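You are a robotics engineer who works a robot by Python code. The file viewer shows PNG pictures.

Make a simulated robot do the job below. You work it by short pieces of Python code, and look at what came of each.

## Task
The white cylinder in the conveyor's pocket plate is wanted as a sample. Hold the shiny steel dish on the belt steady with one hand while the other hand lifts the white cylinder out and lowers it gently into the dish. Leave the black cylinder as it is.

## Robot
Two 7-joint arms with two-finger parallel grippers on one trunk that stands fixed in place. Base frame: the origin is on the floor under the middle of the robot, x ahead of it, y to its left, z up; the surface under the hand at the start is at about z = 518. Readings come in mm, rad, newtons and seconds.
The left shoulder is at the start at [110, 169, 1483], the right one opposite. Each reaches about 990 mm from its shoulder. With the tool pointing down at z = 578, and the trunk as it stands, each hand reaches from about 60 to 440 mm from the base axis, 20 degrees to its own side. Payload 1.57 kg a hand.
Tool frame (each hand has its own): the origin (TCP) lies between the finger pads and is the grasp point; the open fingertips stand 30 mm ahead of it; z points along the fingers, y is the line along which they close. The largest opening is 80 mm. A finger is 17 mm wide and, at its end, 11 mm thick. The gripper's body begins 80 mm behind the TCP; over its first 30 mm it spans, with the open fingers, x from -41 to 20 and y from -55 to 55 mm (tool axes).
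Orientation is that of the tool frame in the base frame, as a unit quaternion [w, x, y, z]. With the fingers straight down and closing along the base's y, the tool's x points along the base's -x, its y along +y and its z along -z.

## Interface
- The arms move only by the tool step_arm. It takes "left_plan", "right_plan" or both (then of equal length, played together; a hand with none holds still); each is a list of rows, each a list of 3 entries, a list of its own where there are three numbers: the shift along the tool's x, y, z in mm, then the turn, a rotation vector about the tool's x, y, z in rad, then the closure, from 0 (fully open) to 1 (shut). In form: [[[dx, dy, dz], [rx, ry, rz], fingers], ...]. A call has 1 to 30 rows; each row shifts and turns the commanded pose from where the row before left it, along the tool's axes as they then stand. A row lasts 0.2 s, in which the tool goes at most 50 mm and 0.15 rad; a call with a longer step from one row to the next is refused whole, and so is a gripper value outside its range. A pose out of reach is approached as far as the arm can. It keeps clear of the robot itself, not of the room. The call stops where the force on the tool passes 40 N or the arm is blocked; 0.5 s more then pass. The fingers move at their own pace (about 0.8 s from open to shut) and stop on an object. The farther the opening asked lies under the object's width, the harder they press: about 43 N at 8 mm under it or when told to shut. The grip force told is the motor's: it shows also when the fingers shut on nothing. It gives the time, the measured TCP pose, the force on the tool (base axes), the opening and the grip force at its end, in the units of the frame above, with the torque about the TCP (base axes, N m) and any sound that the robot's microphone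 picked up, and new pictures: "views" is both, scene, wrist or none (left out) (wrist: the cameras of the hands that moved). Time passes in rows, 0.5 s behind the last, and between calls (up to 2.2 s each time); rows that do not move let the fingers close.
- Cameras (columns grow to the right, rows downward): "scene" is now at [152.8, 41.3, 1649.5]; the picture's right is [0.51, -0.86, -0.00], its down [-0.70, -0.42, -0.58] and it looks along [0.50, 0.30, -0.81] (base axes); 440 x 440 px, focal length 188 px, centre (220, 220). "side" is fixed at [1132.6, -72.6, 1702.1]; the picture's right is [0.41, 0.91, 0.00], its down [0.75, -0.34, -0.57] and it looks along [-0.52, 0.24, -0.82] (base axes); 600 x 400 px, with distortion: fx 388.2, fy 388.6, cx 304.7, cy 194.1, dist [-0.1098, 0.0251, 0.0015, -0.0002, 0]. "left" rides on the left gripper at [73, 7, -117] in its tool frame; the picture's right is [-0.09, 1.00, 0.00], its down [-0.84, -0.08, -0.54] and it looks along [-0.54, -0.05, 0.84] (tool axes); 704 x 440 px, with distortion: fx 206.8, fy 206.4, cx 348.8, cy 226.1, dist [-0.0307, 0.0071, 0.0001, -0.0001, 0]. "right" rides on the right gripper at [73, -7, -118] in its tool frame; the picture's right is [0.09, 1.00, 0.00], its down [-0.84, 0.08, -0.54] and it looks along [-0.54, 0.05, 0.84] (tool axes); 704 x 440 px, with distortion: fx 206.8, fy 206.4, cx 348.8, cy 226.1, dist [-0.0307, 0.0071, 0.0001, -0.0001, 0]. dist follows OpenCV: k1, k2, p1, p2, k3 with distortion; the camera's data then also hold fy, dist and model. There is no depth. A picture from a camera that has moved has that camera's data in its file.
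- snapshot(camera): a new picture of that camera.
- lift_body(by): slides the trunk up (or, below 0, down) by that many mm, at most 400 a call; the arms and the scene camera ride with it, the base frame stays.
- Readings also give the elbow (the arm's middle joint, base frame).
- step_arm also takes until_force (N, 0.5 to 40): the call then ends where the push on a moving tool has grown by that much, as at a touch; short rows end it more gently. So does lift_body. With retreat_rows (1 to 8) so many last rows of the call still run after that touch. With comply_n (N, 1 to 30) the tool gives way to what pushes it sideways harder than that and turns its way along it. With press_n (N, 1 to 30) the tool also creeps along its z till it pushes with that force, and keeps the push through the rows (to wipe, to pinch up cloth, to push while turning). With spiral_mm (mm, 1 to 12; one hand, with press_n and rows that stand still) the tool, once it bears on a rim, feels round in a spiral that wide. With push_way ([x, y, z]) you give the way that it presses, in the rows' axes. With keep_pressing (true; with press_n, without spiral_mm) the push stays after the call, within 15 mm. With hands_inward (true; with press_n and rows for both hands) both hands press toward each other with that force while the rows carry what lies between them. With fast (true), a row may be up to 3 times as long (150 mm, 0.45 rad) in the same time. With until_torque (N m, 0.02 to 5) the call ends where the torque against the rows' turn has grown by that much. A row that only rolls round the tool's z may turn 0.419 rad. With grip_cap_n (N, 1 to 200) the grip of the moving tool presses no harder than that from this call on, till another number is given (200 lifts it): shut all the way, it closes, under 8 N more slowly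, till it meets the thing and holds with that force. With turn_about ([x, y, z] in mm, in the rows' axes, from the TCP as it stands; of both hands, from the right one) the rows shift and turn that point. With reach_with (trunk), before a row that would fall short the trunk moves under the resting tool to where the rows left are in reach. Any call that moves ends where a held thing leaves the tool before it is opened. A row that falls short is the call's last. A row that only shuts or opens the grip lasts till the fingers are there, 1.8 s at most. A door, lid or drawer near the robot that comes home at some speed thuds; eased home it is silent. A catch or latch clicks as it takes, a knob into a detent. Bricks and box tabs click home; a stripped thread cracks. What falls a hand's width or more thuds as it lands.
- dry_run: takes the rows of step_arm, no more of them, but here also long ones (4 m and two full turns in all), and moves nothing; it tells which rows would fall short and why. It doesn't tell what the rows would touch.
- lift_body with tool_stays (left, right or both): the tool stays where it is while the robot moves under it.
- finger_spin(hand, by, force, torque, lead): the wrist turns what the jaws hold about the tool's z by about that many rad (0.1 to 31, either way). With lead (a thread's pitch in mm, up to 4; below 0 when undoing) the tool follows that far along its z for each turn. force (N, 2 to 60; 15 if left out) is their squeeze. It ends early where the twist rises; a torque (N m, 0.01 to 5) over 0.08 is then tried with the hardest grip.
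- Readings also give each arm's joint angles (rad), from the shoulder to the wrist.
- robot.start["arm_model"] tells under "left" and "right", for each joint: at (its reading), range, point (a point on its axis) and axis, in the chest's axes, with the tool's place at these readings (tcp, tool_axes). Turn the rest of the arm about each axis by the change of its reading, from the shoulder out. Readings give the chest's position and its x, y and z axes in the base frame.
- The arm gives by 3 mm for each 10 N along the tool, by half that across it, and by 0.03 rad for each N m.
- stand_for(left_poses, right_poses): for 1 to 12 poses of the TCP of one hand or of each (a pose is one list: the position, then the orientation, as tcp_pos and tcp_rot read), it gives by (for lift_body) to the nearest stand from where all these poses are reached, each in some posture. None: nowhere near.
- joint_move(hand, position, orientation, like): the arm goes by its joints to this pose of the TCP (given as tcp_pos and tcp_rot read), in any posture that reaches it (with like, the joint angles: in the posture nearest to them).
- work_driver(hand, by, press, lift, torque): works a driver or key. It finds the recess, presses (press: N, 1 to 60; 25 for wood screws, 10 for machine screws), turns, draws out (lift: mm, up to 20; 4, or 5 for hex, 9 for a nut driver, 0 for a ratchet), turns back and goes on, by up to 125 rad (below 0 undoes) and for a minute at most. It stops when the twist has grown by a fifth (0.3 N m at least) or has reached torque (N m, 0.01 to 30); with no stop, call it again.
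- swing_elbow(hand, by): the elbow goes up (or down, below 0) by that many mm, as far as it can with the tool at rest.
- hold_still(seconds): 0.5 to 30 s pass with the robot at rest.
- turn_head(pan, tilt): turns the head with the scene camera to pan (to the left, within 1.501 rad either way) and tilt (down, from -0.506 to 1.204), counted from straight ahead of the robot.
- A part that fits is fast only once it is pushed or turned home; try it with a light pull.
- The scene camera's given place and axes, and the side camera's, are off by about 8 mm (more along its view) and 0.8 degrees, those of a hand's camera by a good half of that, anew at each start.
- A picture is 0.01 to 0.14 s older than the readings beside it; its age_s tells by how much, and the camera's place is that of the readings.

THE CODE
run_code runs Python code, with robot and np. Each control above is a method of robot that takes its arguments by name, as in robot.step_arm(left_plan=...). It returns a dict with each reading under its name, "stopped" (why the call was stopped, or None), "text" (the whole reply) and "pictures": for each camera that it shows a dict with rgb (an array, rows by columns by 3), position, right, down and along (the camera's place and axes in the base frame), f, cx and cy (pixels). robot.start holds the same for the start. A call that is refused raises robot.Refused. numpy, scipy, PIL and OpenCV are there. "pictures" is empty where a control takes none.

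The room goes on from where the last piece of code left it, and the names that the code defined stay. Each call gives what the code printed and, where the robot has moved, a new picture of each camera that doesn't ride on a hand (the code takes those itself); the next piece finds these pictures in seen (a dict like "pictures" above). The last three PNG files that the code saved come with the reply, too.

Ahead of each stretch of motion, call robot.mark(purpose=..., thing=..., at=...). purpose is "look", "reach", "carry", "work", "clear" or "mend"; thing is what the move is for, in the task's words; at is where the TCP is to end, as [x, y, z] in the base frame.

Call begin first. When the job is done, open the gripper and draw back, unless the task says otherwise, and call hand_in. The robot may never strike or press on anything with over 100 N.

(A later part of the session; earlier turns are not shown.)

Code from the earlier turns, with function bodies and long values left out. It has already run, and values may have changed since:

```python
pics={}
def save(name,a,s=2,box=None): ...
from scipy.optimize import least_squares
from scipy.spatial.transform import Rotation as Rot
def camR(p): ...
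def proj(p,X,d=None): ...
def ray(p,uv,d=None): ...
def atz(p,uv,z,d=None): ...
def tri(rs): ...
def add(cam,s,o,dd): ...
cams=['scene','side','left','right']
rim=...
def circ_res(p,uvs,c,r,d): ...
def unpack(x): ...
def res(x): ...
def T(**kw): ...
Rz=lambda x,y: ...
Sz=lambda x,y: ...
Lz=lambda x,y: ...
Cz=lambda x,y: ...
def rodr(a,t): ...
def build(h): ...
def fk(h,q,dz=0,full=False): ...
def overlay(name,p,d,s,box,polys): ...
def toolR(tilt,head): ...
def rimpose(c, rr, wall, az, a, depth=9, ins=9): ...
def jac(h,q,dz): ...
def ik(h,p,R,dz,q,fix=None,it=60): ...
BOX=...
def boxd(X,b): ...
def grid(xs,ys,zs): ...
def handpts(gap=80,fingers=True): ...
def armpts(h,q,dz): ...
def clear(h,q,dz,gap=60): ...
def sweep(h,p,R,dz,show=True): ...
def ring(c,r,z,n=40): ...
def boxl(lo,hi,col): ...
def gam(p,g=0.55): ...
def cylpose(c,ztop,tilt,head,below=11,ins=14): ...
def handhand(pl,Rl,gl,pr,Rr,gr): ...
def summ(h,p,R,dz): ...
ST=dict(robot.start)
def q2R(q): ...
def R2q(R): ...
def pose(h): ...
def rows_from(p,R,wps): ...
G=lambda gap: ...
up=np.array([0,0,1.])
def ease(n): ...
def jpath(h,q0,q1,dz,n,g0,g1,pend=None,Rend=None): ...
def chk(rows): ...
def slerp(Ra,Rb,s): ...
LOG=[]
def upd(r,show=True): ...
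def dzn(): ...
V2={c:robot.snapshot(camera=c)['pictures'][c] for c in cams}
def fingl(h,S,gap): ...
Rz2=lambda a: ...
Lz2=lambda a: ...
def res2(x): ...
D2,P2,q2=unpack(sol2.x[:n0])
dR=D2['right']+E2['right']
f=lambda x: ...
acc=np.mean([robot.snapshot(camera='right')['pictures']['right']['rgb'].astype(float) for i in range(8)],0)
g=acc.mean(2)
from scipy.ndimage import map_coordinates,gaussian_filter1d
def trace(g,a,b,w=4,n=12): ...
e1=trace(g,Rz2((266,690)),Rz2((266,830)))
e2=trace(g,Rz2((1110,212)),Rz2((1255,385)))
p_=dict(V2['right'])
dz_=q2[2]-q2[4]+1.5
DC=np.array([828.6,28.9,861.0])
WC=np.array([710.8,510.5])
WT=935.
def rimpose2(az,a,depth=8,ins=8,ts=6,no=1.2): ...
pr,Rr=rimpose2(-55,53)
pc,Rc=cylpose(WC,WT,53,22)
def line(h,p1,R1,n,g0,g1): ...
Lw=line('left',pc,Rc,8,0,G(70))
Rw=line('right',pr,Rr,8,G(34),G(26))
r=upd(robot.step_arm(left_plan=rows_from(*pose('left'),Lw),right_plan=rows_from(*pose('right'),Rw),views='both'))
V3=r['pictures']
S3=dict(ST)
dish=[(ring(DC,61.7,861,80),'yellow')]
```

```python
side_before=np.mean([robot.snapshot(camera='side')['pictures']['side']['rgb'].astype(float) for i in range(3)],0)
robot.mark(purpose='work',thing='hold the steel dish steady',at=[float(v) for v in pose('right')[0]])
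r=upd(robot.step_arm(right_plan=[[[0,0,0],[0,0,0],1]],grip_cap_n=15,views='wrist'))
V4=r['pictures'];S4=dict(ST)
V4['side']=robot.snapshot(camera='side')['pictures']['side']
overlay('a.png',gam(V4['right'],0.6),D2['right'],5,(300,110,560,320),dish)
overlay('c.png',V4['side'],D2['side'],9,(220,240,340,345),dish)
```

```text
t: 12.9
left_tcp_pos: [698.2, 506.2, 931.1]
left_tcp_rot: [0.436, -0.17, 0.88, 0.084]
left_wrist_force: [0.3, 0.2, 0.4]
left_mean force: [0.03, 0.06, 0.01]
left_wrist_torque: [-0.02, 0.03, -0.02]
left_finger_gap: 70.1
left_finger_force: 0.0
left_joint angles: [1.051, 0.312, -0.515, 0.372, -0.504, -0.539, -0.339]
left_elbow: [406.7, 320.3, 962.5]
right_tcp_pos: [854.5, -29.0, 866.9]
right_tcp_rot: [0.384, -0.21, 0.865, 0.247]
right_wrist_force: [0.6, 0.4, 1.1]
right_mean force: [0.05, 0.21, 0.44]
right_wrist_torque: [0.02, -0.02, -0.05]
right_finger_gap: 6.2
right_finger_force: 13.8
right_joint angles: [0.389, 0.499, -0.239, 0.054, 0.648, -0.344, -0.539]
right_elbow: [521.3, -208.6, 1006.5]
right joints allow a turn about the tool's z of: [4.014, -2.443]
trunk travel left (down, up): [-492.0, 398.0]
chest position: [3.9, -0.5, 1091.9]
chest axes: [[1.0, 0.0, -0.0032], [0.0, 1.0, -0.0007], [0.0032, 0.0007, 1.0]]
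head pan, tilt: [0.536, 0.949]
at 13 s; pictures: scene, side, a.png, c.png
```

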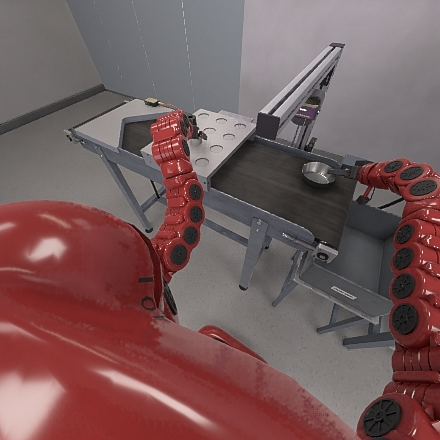

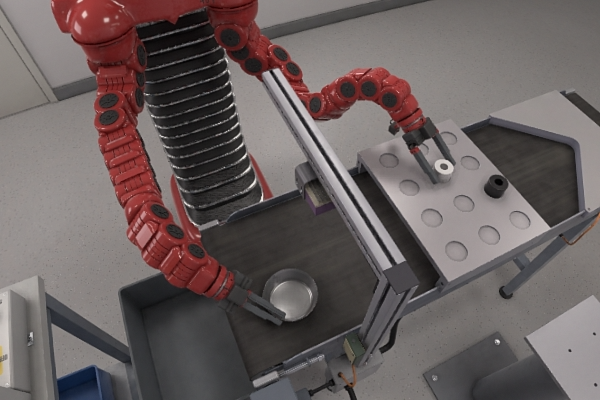

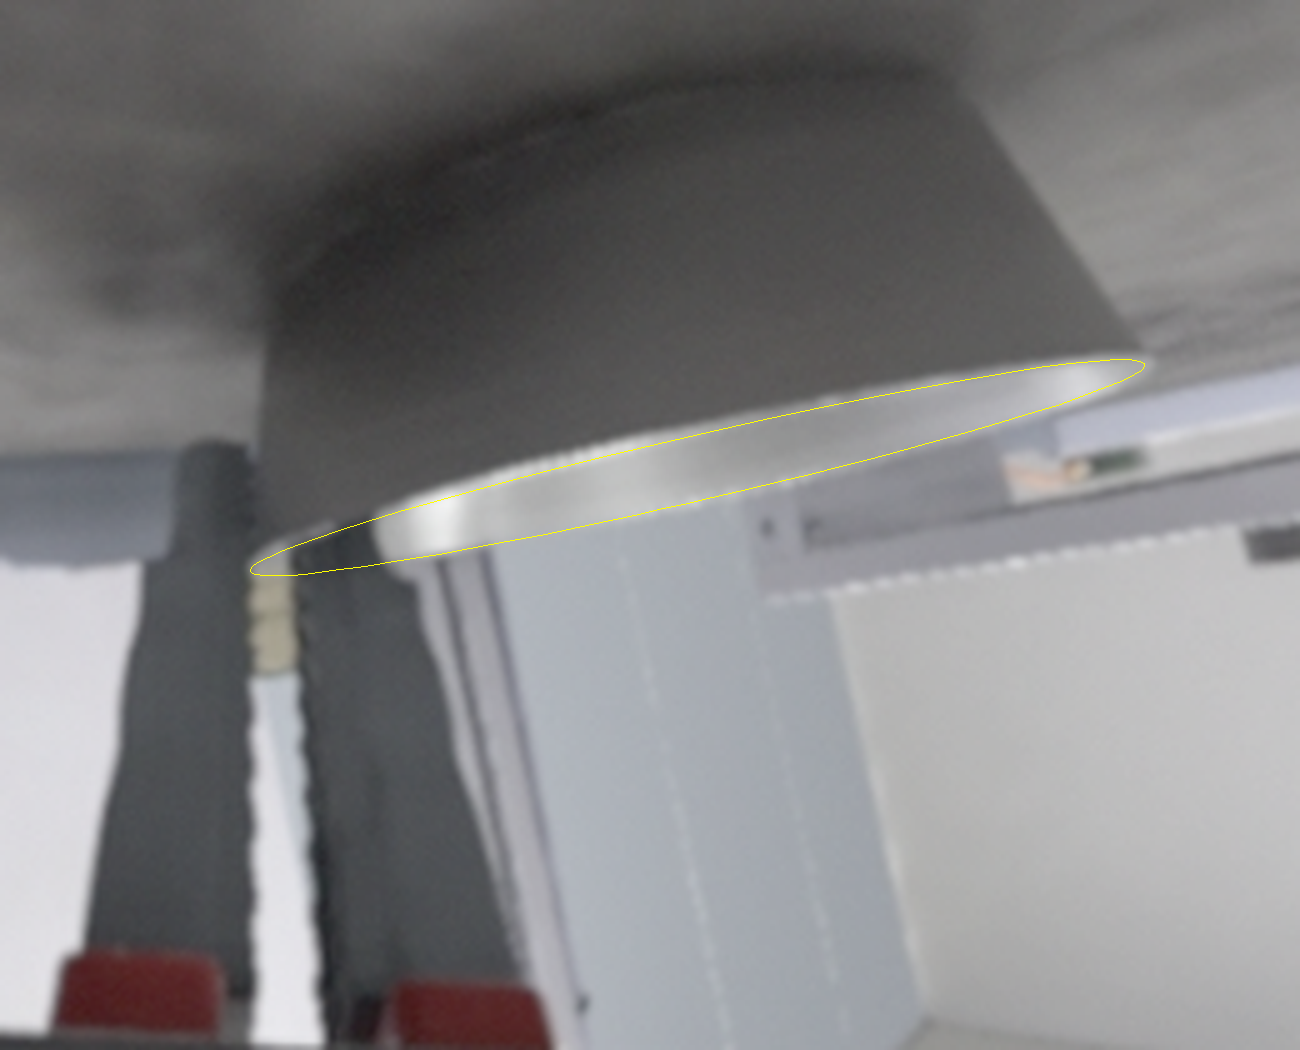

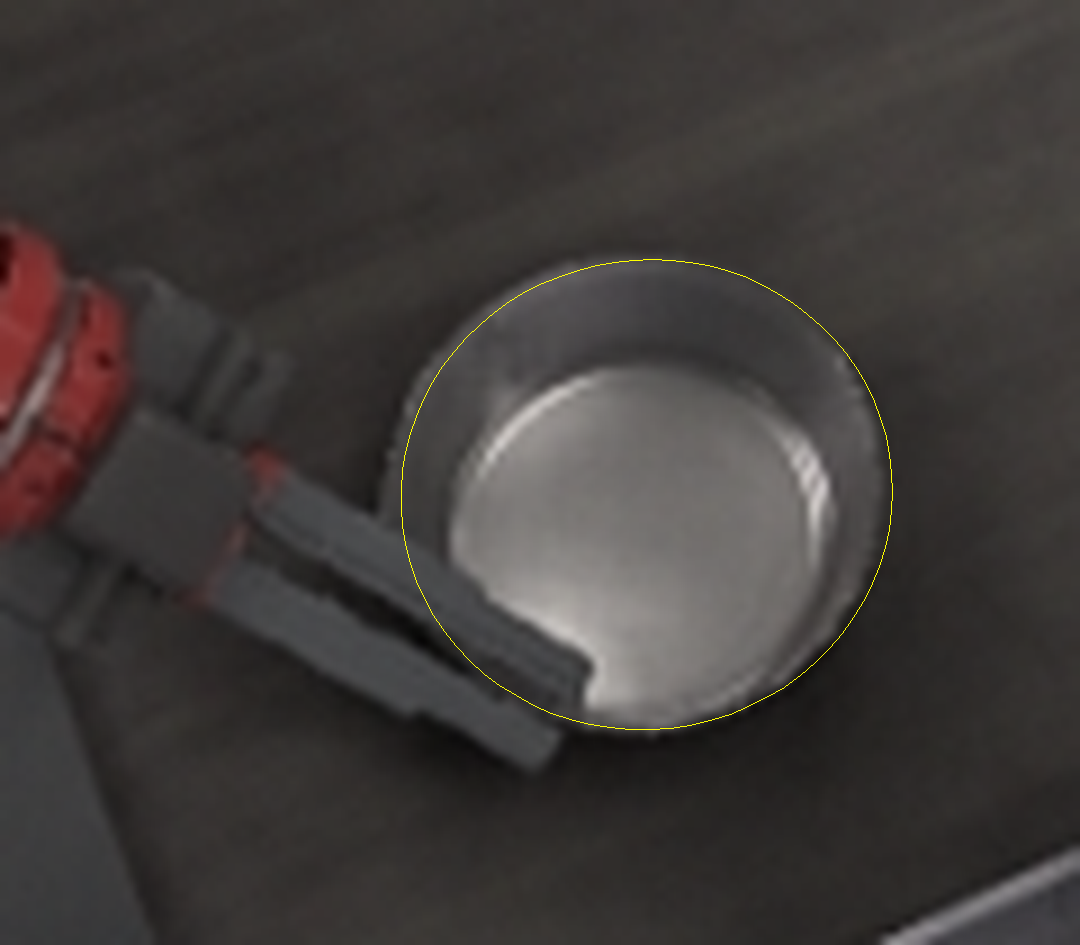

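```python
robot.mark(purpose='reach',thing='white cylinder',at=[float(v) for v in pose('left')[0]])
r=upd(robot.step_arm(left_plan=[[[0,0,0],[0,0,0],1]],grip_cap_n=28,views='wrist'))
V5=r['pictures'];S5=dict(ST)
overlay('b.png',V5['left'],D2['left'],6,(250,130,460,300),[(ring(WC,25,WT),'yellow')])
pg,Rg=pose('left')
cyl_t=Rg.T@(np.array([WC[0],WC[1],WT])-pg);print('cyl top in tool',cyl_t.round(1))
# dish centre now
pts=np.array([(380,500),(405,400),(480,305),(600,257),(700,262),(800,310),(865,400),(882,490),(850,620),(770,700),(650,735)])/9+(220,240)
s4=least_squares(lambda x:circ_res(V4['side'],pts,[x[0],x[1],861],x[2],D2['side']),[828,27,62]);print('dish now',s4.x.round(1))
s5=least_squares(lambda x:circ_res(pics['side'],rim['side'],[x[0],x[1],861],x[2],D2['side']),[828,27,62]);print('dish before',s5.x.round(1))
from scipy.interpolate import PchipInterpolator
DN=DC[:2]+s4.x[:2]-s5.x[:2];print(DN)
def Rhead(hd): return rodr(up,np.radians(hd-22))@Rg
def tcp_for(c,zt,hd): R=Rhead(hd);return np.array([c[0],c[1],zt])-R@cyl_t
TG=DN+[0,2]
W=np.array([[*pg,22],[*(pg+14*up),22],[*(pg+[1,-14,23]),21.5],[708,420,954,17],[720,325,949,11],[733,230,930,5],[750,135,917,-1],[782,65,913,-6],[*tcp_for(TG,913,-9),-9]])
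sd=np.concatenate([[0],np.cumsum(np.linalg.norm(np.diff(W[:,:3],axis=0),axis=1))]);sp=PchipInterpolator(sd,W)
for s in np.linspace(0,sd[-1],12):
    w=sp(s);res_=summ('left',w[:3],Rhead(w[3]),dzn());print(w.round(0),res_[0],res_[2],handhand(w[:3],Rhead(w[3]),50,*pose('right'),6)[0])
```

```text
t: 14.3
left_tcp_pos: [697.7, 506.3, 930.6]
left_tcp_rot: [0.437, -0.17, 0.879, 0.084]
left_wrist_force: [-0.2, -0.3, -0.6]
left_mean force: [0.16, -0.04, -0.23]
left_wrist_torque: [-0.03, 0.0, -0.02]
left_finger_gap: 49.0
left_finger_force: 25.0
left_joint angles: [1.049, 0.311, -0.515, 0.374, -0.504, -0.538, -0.344]
left_elbow: [406.8, 319.7, 959.0]
right_tcp_pos: [854.4, -29.2, 866.8]
right_tcp_rot: [0.383, -0.209, 0.865, 0.247]
right_wrist_force: [0.9, 1.0, 1.9]
right_mean force: [0.41, 1.26, 1.71]
right_wrist_torque: [0.03, -0.03, -0.02]
right_finger_gap: 6.2
right_finger_force: 13.9
right_joint angles: [0.391, 0.499, -0.239, 0.054, 0.648, -0.344, -0.539]
right_elbow: [521.3, -208.6, 1006.5]
left joints allow a turn about the tool's z of: [2.618, -3.316]
trunk travel left (down, up): [-492.0, 398.0]
chest position: [3.8, -0.5, 1091.9]
chest axes: [[1.0, 0.0, -0.0032], [0.0, 1.0, -0.0008], [0.0032, 0.0008, 1.0]]
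head pan, tilt: [0.536, 0.949]
cyl top in tool [-11.8  -1.    8.3]
dish now [827.5  25.6  63.4]
dish before [828.7  28.7  62.8]
[827.32792597  25.71531917]
[698. 506. 931.  22.] 13 {'plate': (19, 19)} 478.6
[700. 477. 954.  21.] 13 {'plate': (43, 43)} 453.0
[707. 429. 954.  18.] 13 {'plate': (43, 43)} 410.6
[713. 382. 953.  15.] 13 {'plate': (42, 42)} 369.0
[719. 336. 950.  12.] 13 {'beam': (59, 85), 'plate': (41, 41)} 327.3
[725. 290. 943.   9.] 13 {'beam': (45, 62)} 285.2
[731. 244. 933.   6.] 13 {'beam': (34, 52), 'scan': (59, 59), 'lens': (45, 45)} 239.6
[738. 198. 925.   3.] 13 {'beam': (37, 52), 'lens': (47, 47)} 193.5
[746. 152. 919.   0.] 13 {'beam': (44, 57), 'lens': (48, 48)} 147.1
[760. 107. 915.  -3.] 13 {'beam': (47, 59), 'scan': (56, 56), 'lens': (42, 42)} 101.0
[782.  65. 913.  -6.] 13 {'beam': (50, 60), 'scan': (49, 49), 'lens': (35, 35)} 58.3
[814.  31. 909.  -9.] 13 {'scan': (32, 33), 'lens': (28, 29)} 17.2
at 14 s; pictures: scene, side, b.png
```

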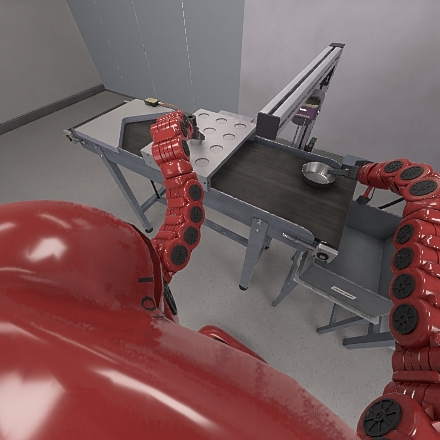

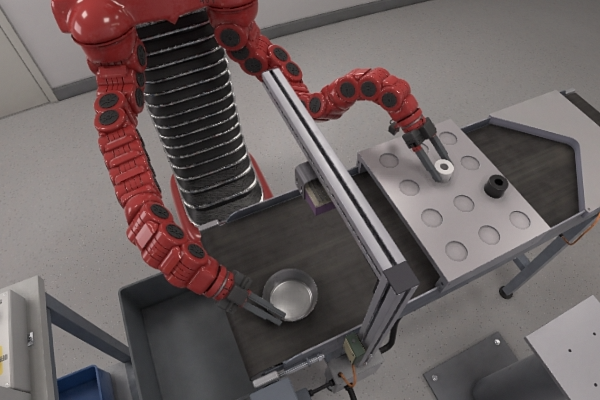

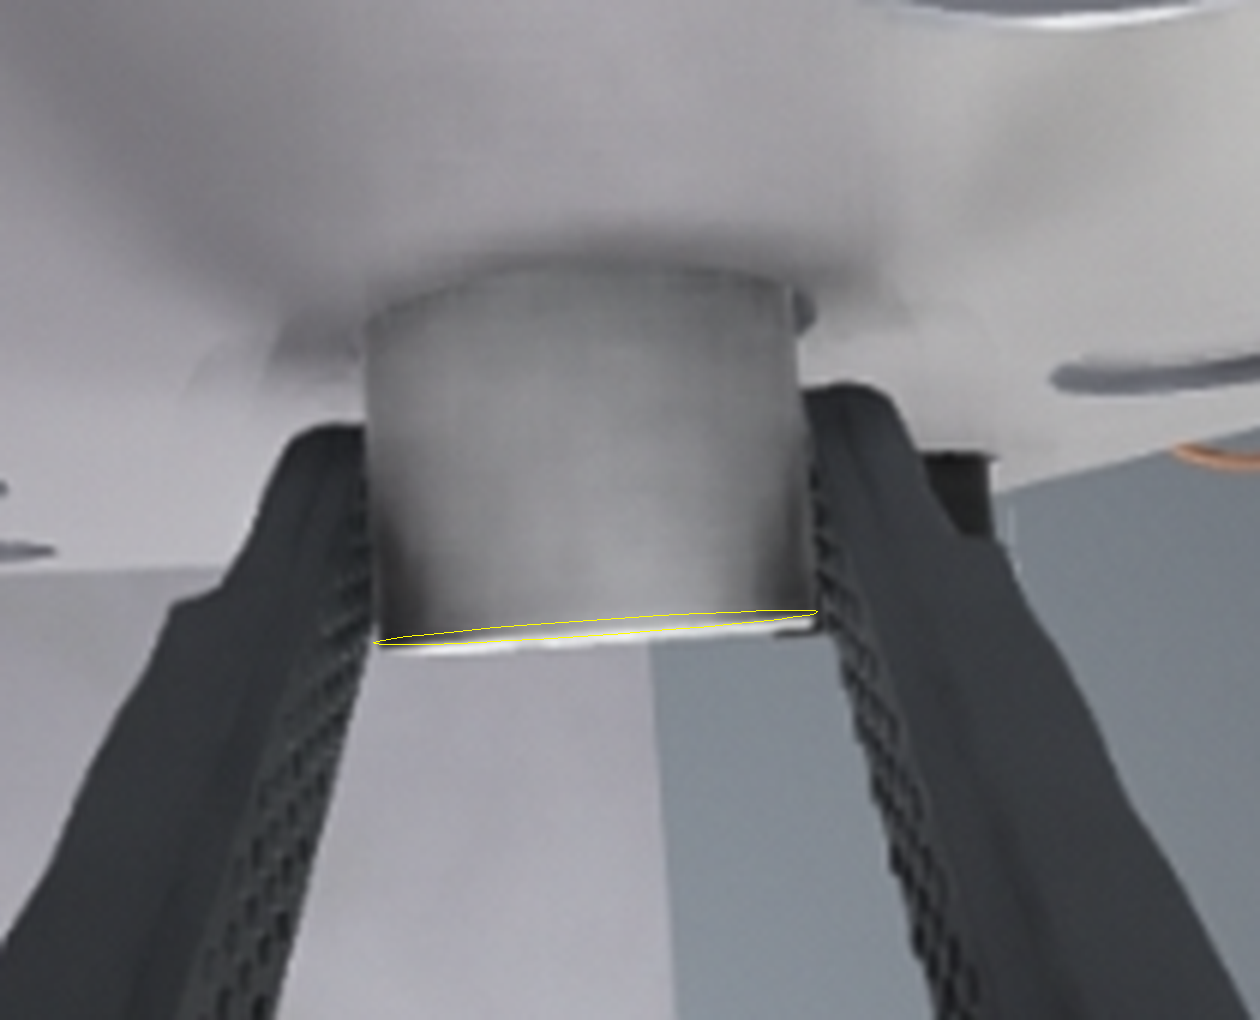

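```python
n=26
ss=0.5-0.5*np.cos(np.pi*np.linspace(0,1,n+1)[1:]);ss=0.12*np.linspace(0,1,n+1)[1:]+0.88*ss
Lw=[(sp(s*sd[-1])[:3],Rhead(sp(s*sd[-1])[3]),1) for s in ss]
rows=rows_from(*pose('left'),Lw);print(chk(rows),[w[0].round(0).tolist() for w in Lw[:6]])
d=robot.dry_run(left_plan=rows)['text'];print(d)
if d.startswith('every row'):
    robot.mark(purpose='carry',thing='white cylinder',at=[float(v) for v in Lw[-1][0]])
    r=upd(robot.step_arm(left_plan=rows))
    V6={c:robot.snapshot(camera=c)['pictures'][c] for c in cams};S6=dict(ST)
    print((pose('left')[0]-Lw[-1][0]).round(1),Rot.from_matrix(pose('left')[1]@Lw[-1][1].T).as_rotvec().round(3),clear('left',np.array(ST['left_joint angles']),dzn()))
    p,R=pose('left');ct=p+R@cyl_t;print('cyl top',ct.round(1))
    pl=[(ring(DN,61.7,861,80),'yellow'),(ring(ct,25,ct[2]),'cyan'),(ring(ct,25,ct[2]-40),'cyan')]
    overlay('a.png',gam(V6['left'],0.8),D2['left'],5,(200,60,500,300),pl)
    overlay('b.png',gam(V6['right'],0.7),D2['right'],4,(290,100,690,400),pl)
    overlay('c.png',V6['side'],D2['side'],6,(170,150,390,345),pl)
```

```text
(np.float64(30.0), np.float64(0.032)) [[698.0, 506.0, 935.0], [698.0, 506.0, 943.0], [698.0, 501.0, 950.0], [699.0, 488.0, 954.0], [701.0, 472.0, 954.0], [704.0, 452.0, 954.0]]
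every row is in reach
t: 17.6
left_tcp_pos: [728.9, 275.4, 940.7]
left_tcp_rot: [0.444, -0.06, 0.893, 0.03]
left_wrist_force: [-0.4, -0.2, -0.3]
left_wrist_torque: [0.0, 0.03, -0.04]
left_finger_gap: 30.2
left_finger_force: 0.0
left_joint angles: [0.45, 0.283, -0.504, 0.478, -0.777, -0.59, -0.445]
left_elbow: [423.2, 148.7, 959.9]
right_tcp_pos: [853.9, -29.9, 866.4]
right_tcp_rot: [0.383, -0.209, 0.866, 0.245]
right_wrist_force: [0.0, -0.4, 1.9]
right_wrist_torque: [-0.03, -0.02, -0.01]
right_finger_gap: 6.2
right_finger_force: 14.4
right_joint angles: [0.393, 0.501, -0.241, 0.054, 0.644, -0.346, -0.534]
right_elbow: [521.3, -208.6, 1006.5]
left joints allow a turn about the tool's z of: [3.316, -3.316]
trunk travel left (down, up): [-489.0, 401.0]
chest position: [2.8, 1.3, 1089.9]
chest axes: [[1.0, -0.0001, -0.0031], [0.0001, 1.0, -0.001], [0.0031, 0.001, 1.0]]
head pan, tilt: [0.536, 0.949]
stopped in row 15 (left hand): the held thing left the tool; the commanded pose is now the measured one
[-85.  244.5  32.1] [ 0.001 -0.     0.294] {'beam': 39, 'scan': 66, 'post': 277, 'plate': 71, 'belt': 110, 'rail': 82, 'black': 295, 'lens': 58}
cyl top [742.6 276.3 945.1]
at 19 s; pictures: scene, side, a.png, b.png, c.png
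```

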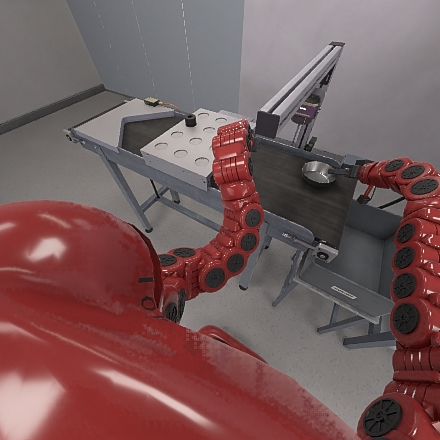

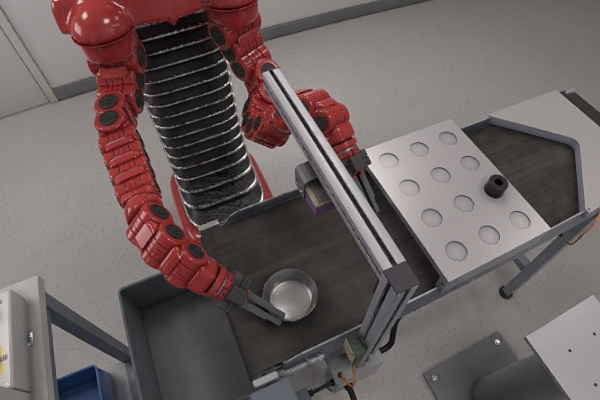

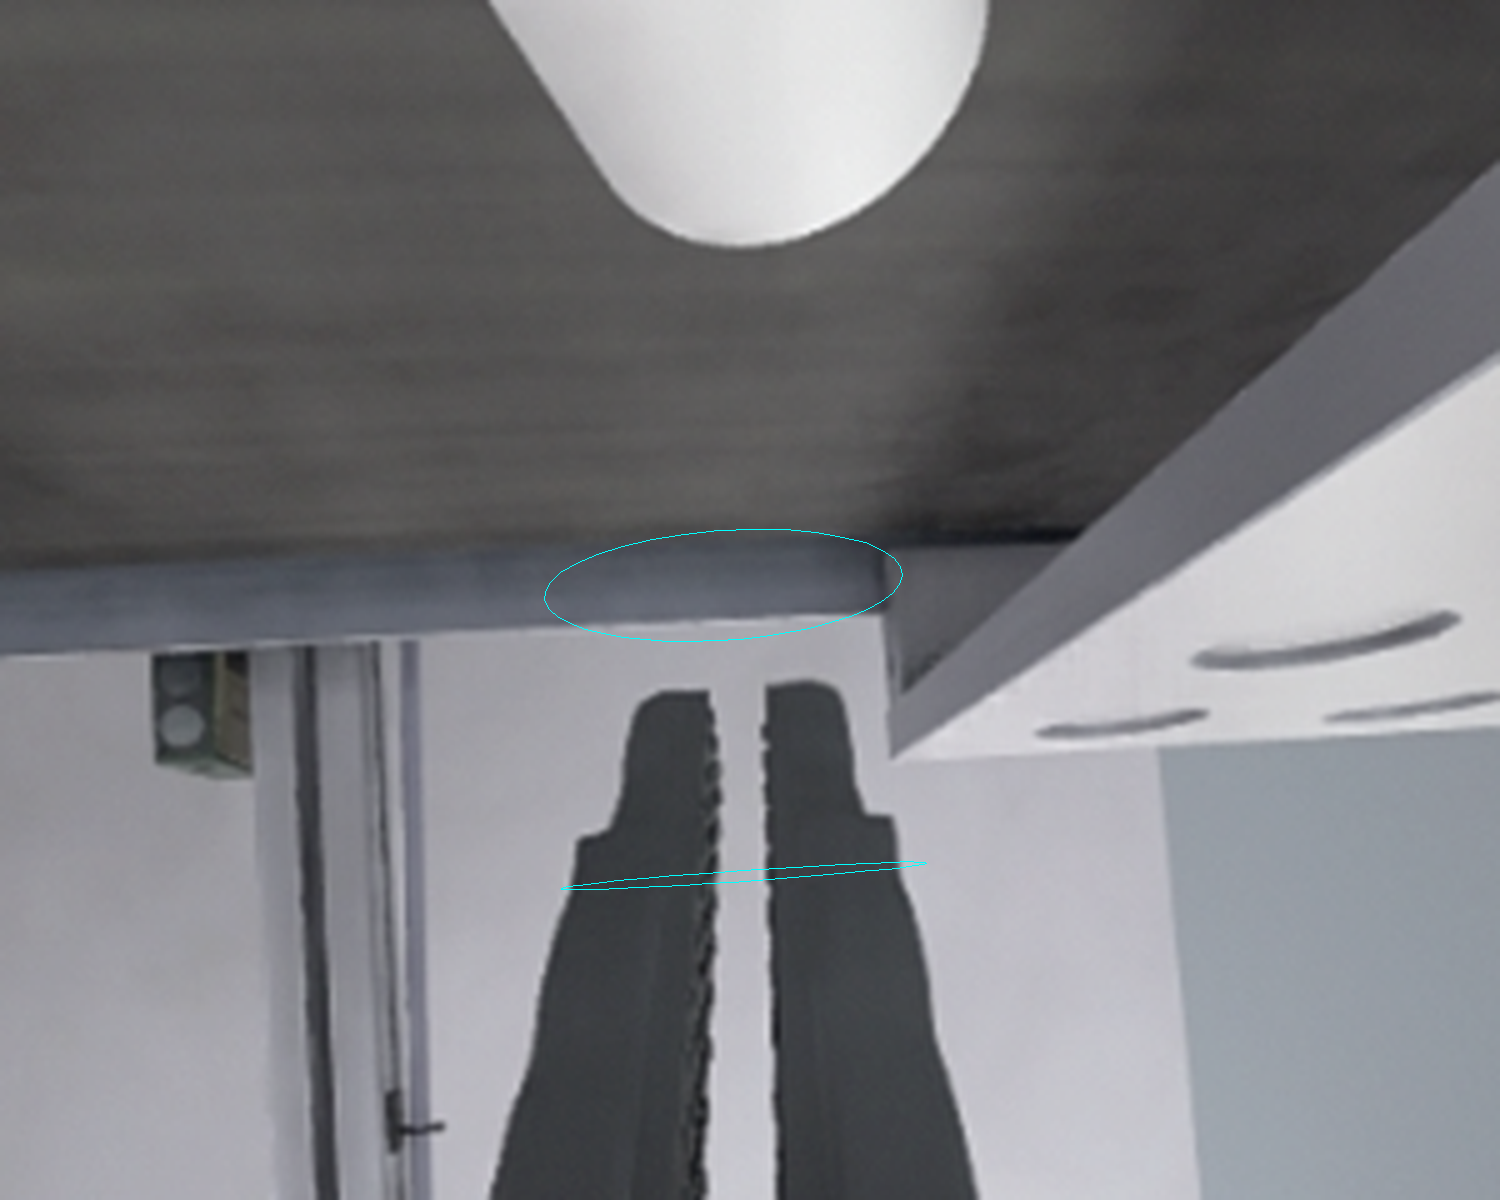

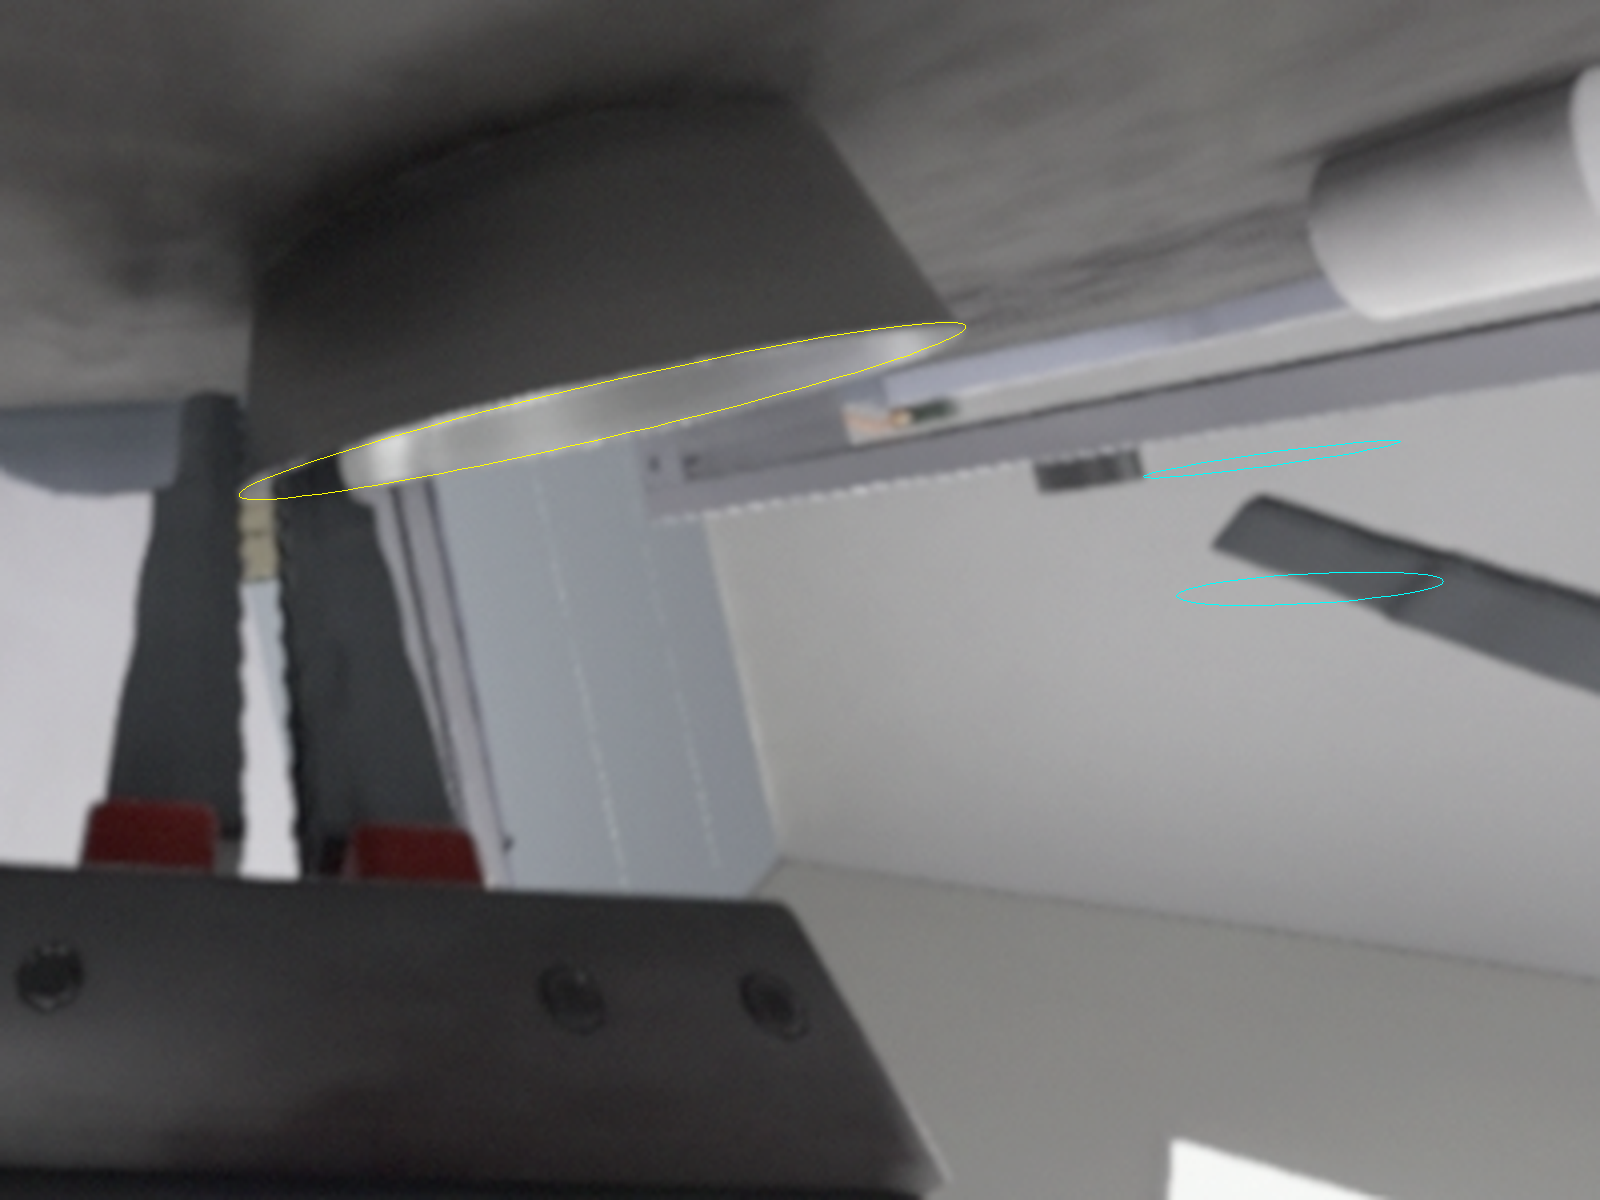

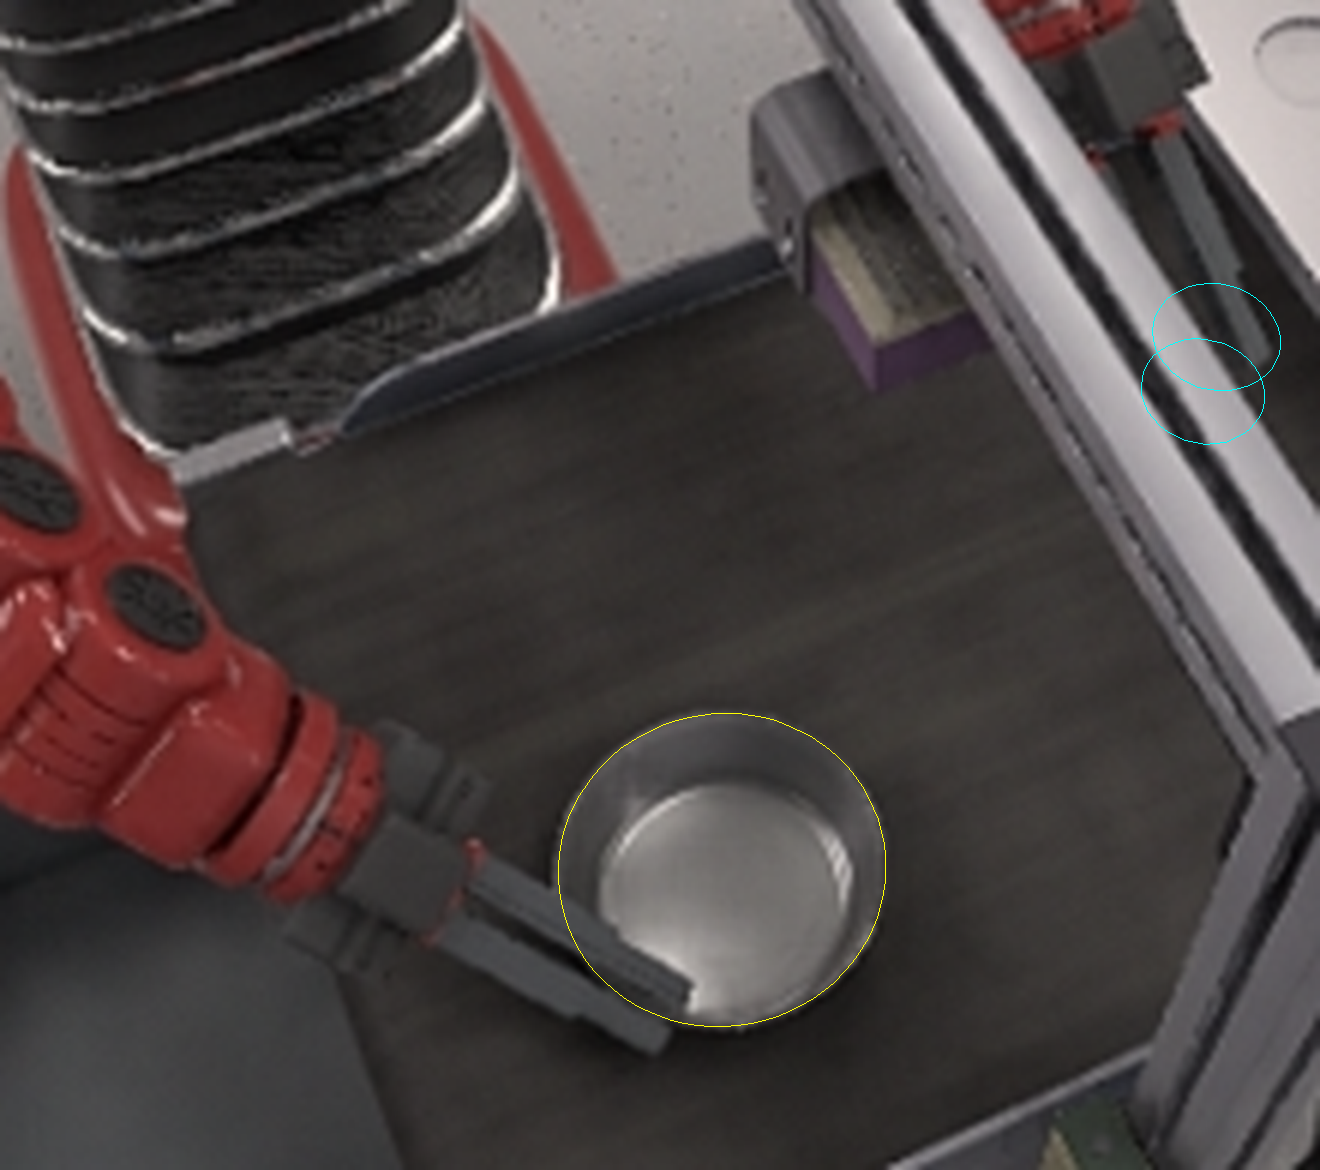

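```python
V7={}
for c in cams:
    r=robot.snapshot(camera=c);V7[c]=r['pictures'][c]
print(r['text'])
save('l.png',V7['left']['rgb']);save('r.png',gam(V7['right'],0.7)['rgb']);save('s.png',V7['side']['rgb'],5,(280,90,560,320))
```

```text
taken
at 19 s; pictures: l.png, r.png, s.png
```

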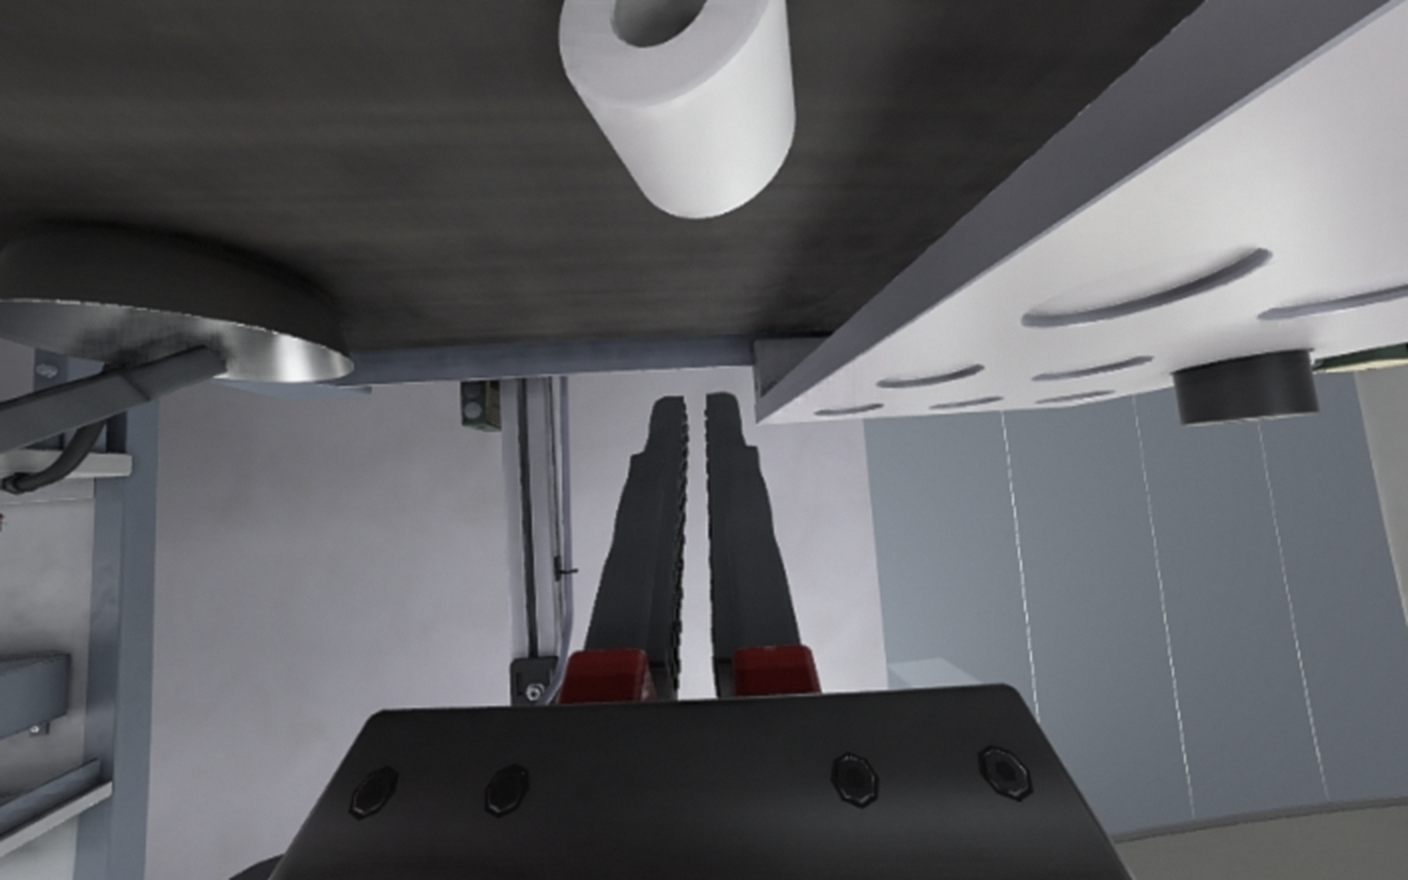

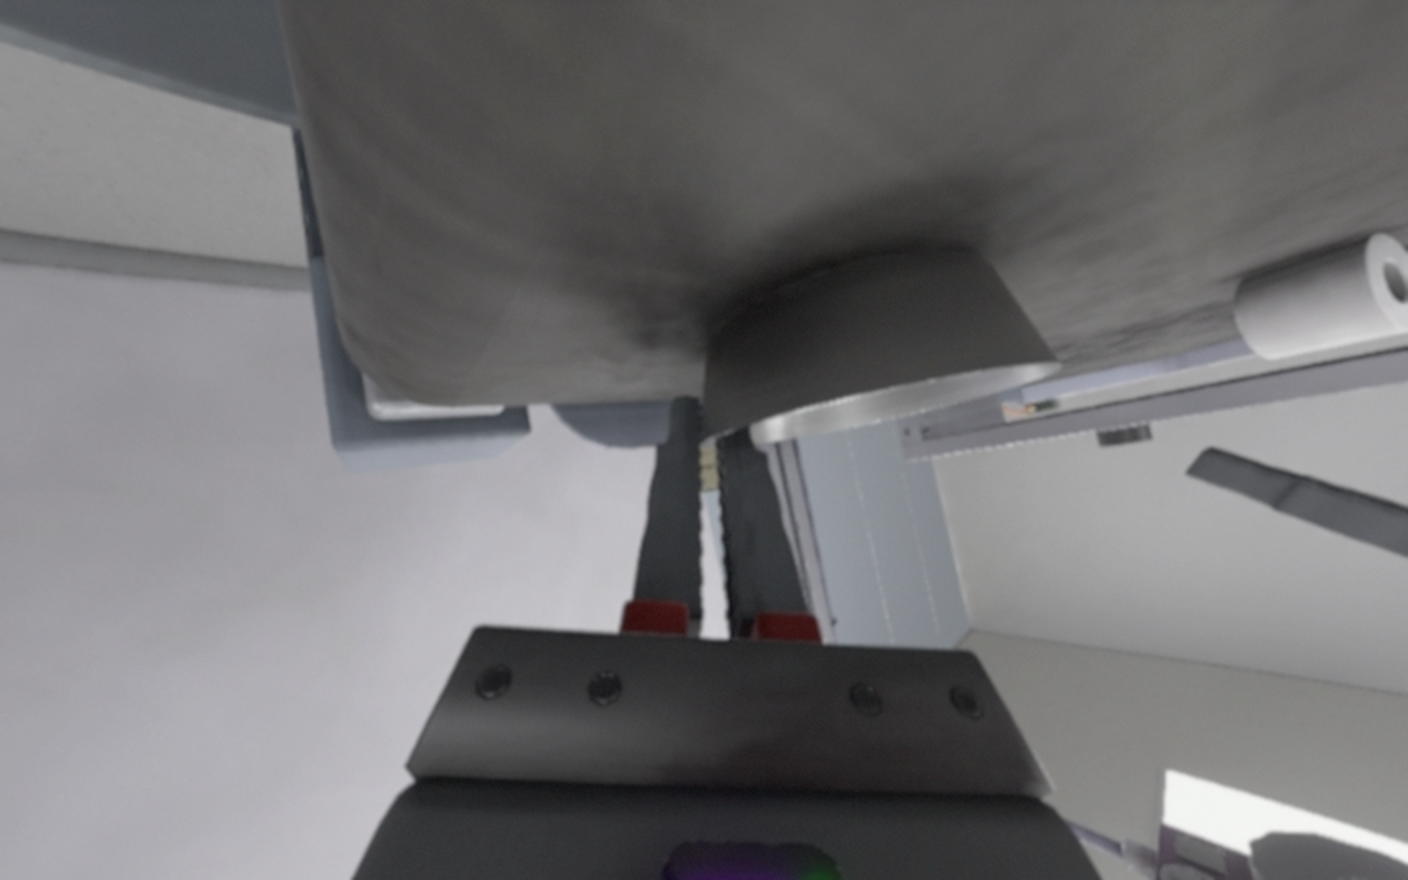

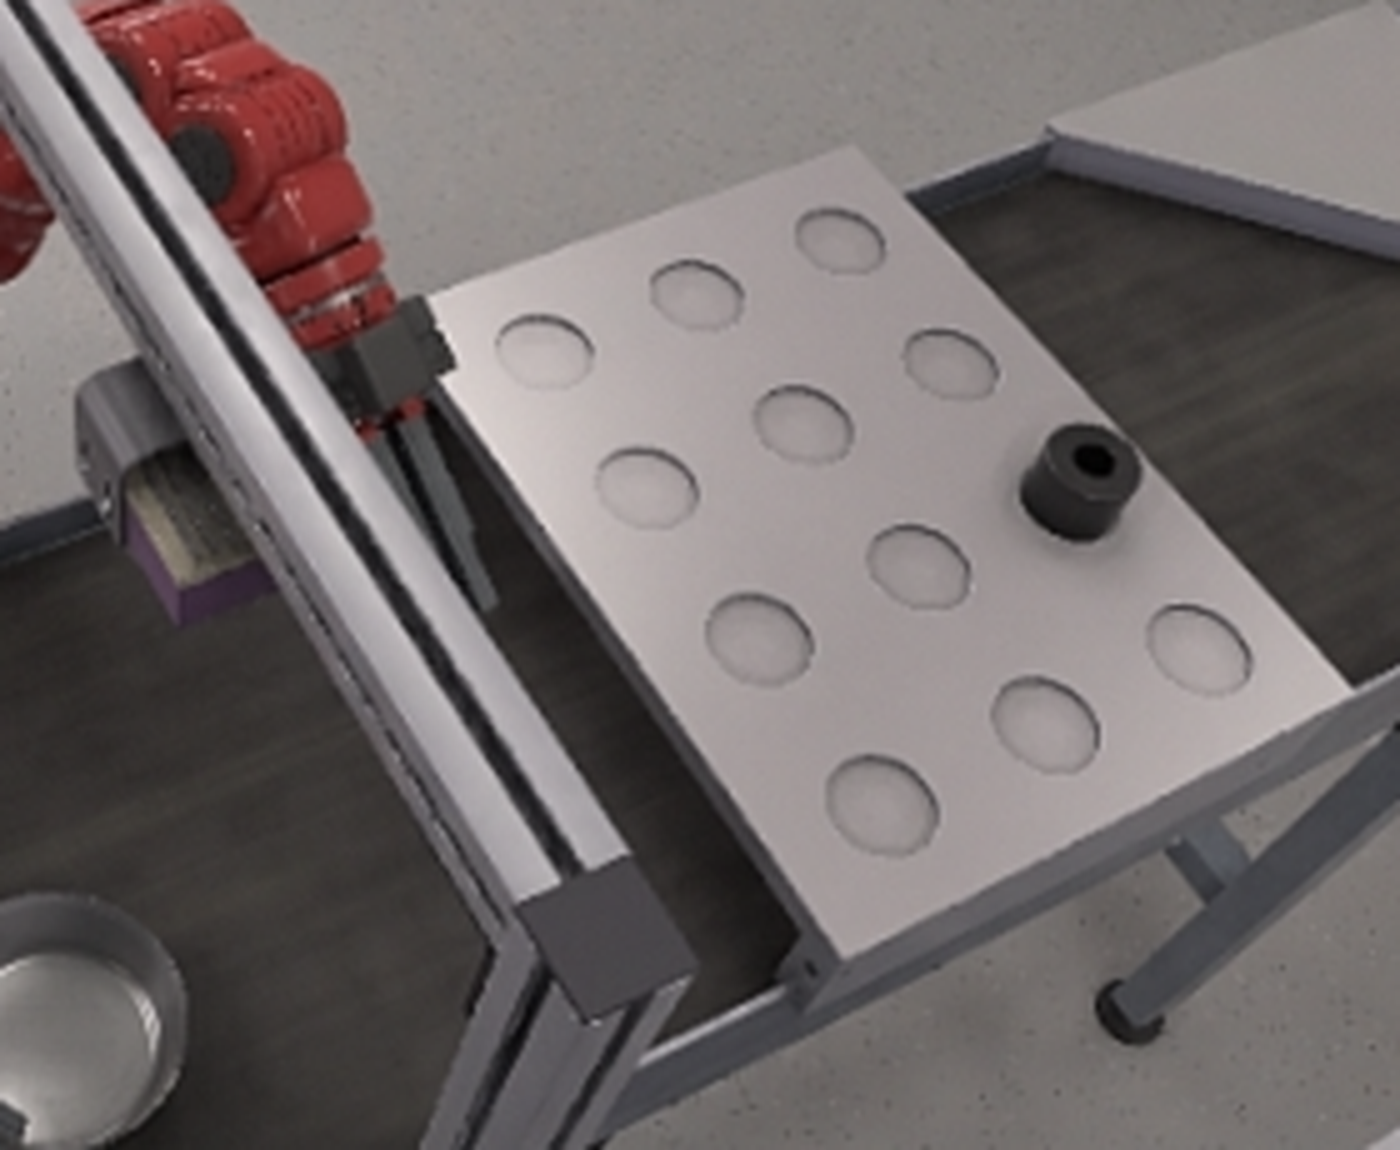

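```python
save('a.png',V7['left']['rgb'],9,(265,0,415,125))
save('b.png',gam(V7['right'],0.8)['rgb'],12,(604,105,704,195))
save('c.png',gam(V7['scene'],0.7)['rgb'],10,(190,100,320,230))
for c in('left','right'):print({k:v for k,v in V7[c].items() if k in('position','right','down','along')})
print(LOG[-1]['text'][-300:])
```

```text
{'position': array([592.1, 263.8, 953.8]), 'right': array([-0.0752,  0.9944,  0.0749]), 'down': array([ 0.081 , -0.0688,  0.9944]), 'along': array([ 0.9939,  0.0808, -0.0753])}
{'position': array([ 748.6, -117.7,  876.6]), 'right': array([-0.607 ,  0.7705,  0.1946]), 'down': array([ 0.1738, -0.1102,  0.9786]), 'along': array([ 0.7756,  0.6277, -0.0671])}
]
trunk travel left (down, up): [-489.0, 401.0]
chest position: [2.8, 1.3, 1089.9]
chest axes: [[1.0, -0.0001, -0.0031], [0.0001, 1.0, -0.001], [0.0031, 0.001, 1.0]]
head pan, tilt: [0.536, 0.949]
stopped in row 15 (left hand): the held thing left the tool; the commanded pose is now the measured one
at 19 s; pictures: a.png, b.png, c.png
```

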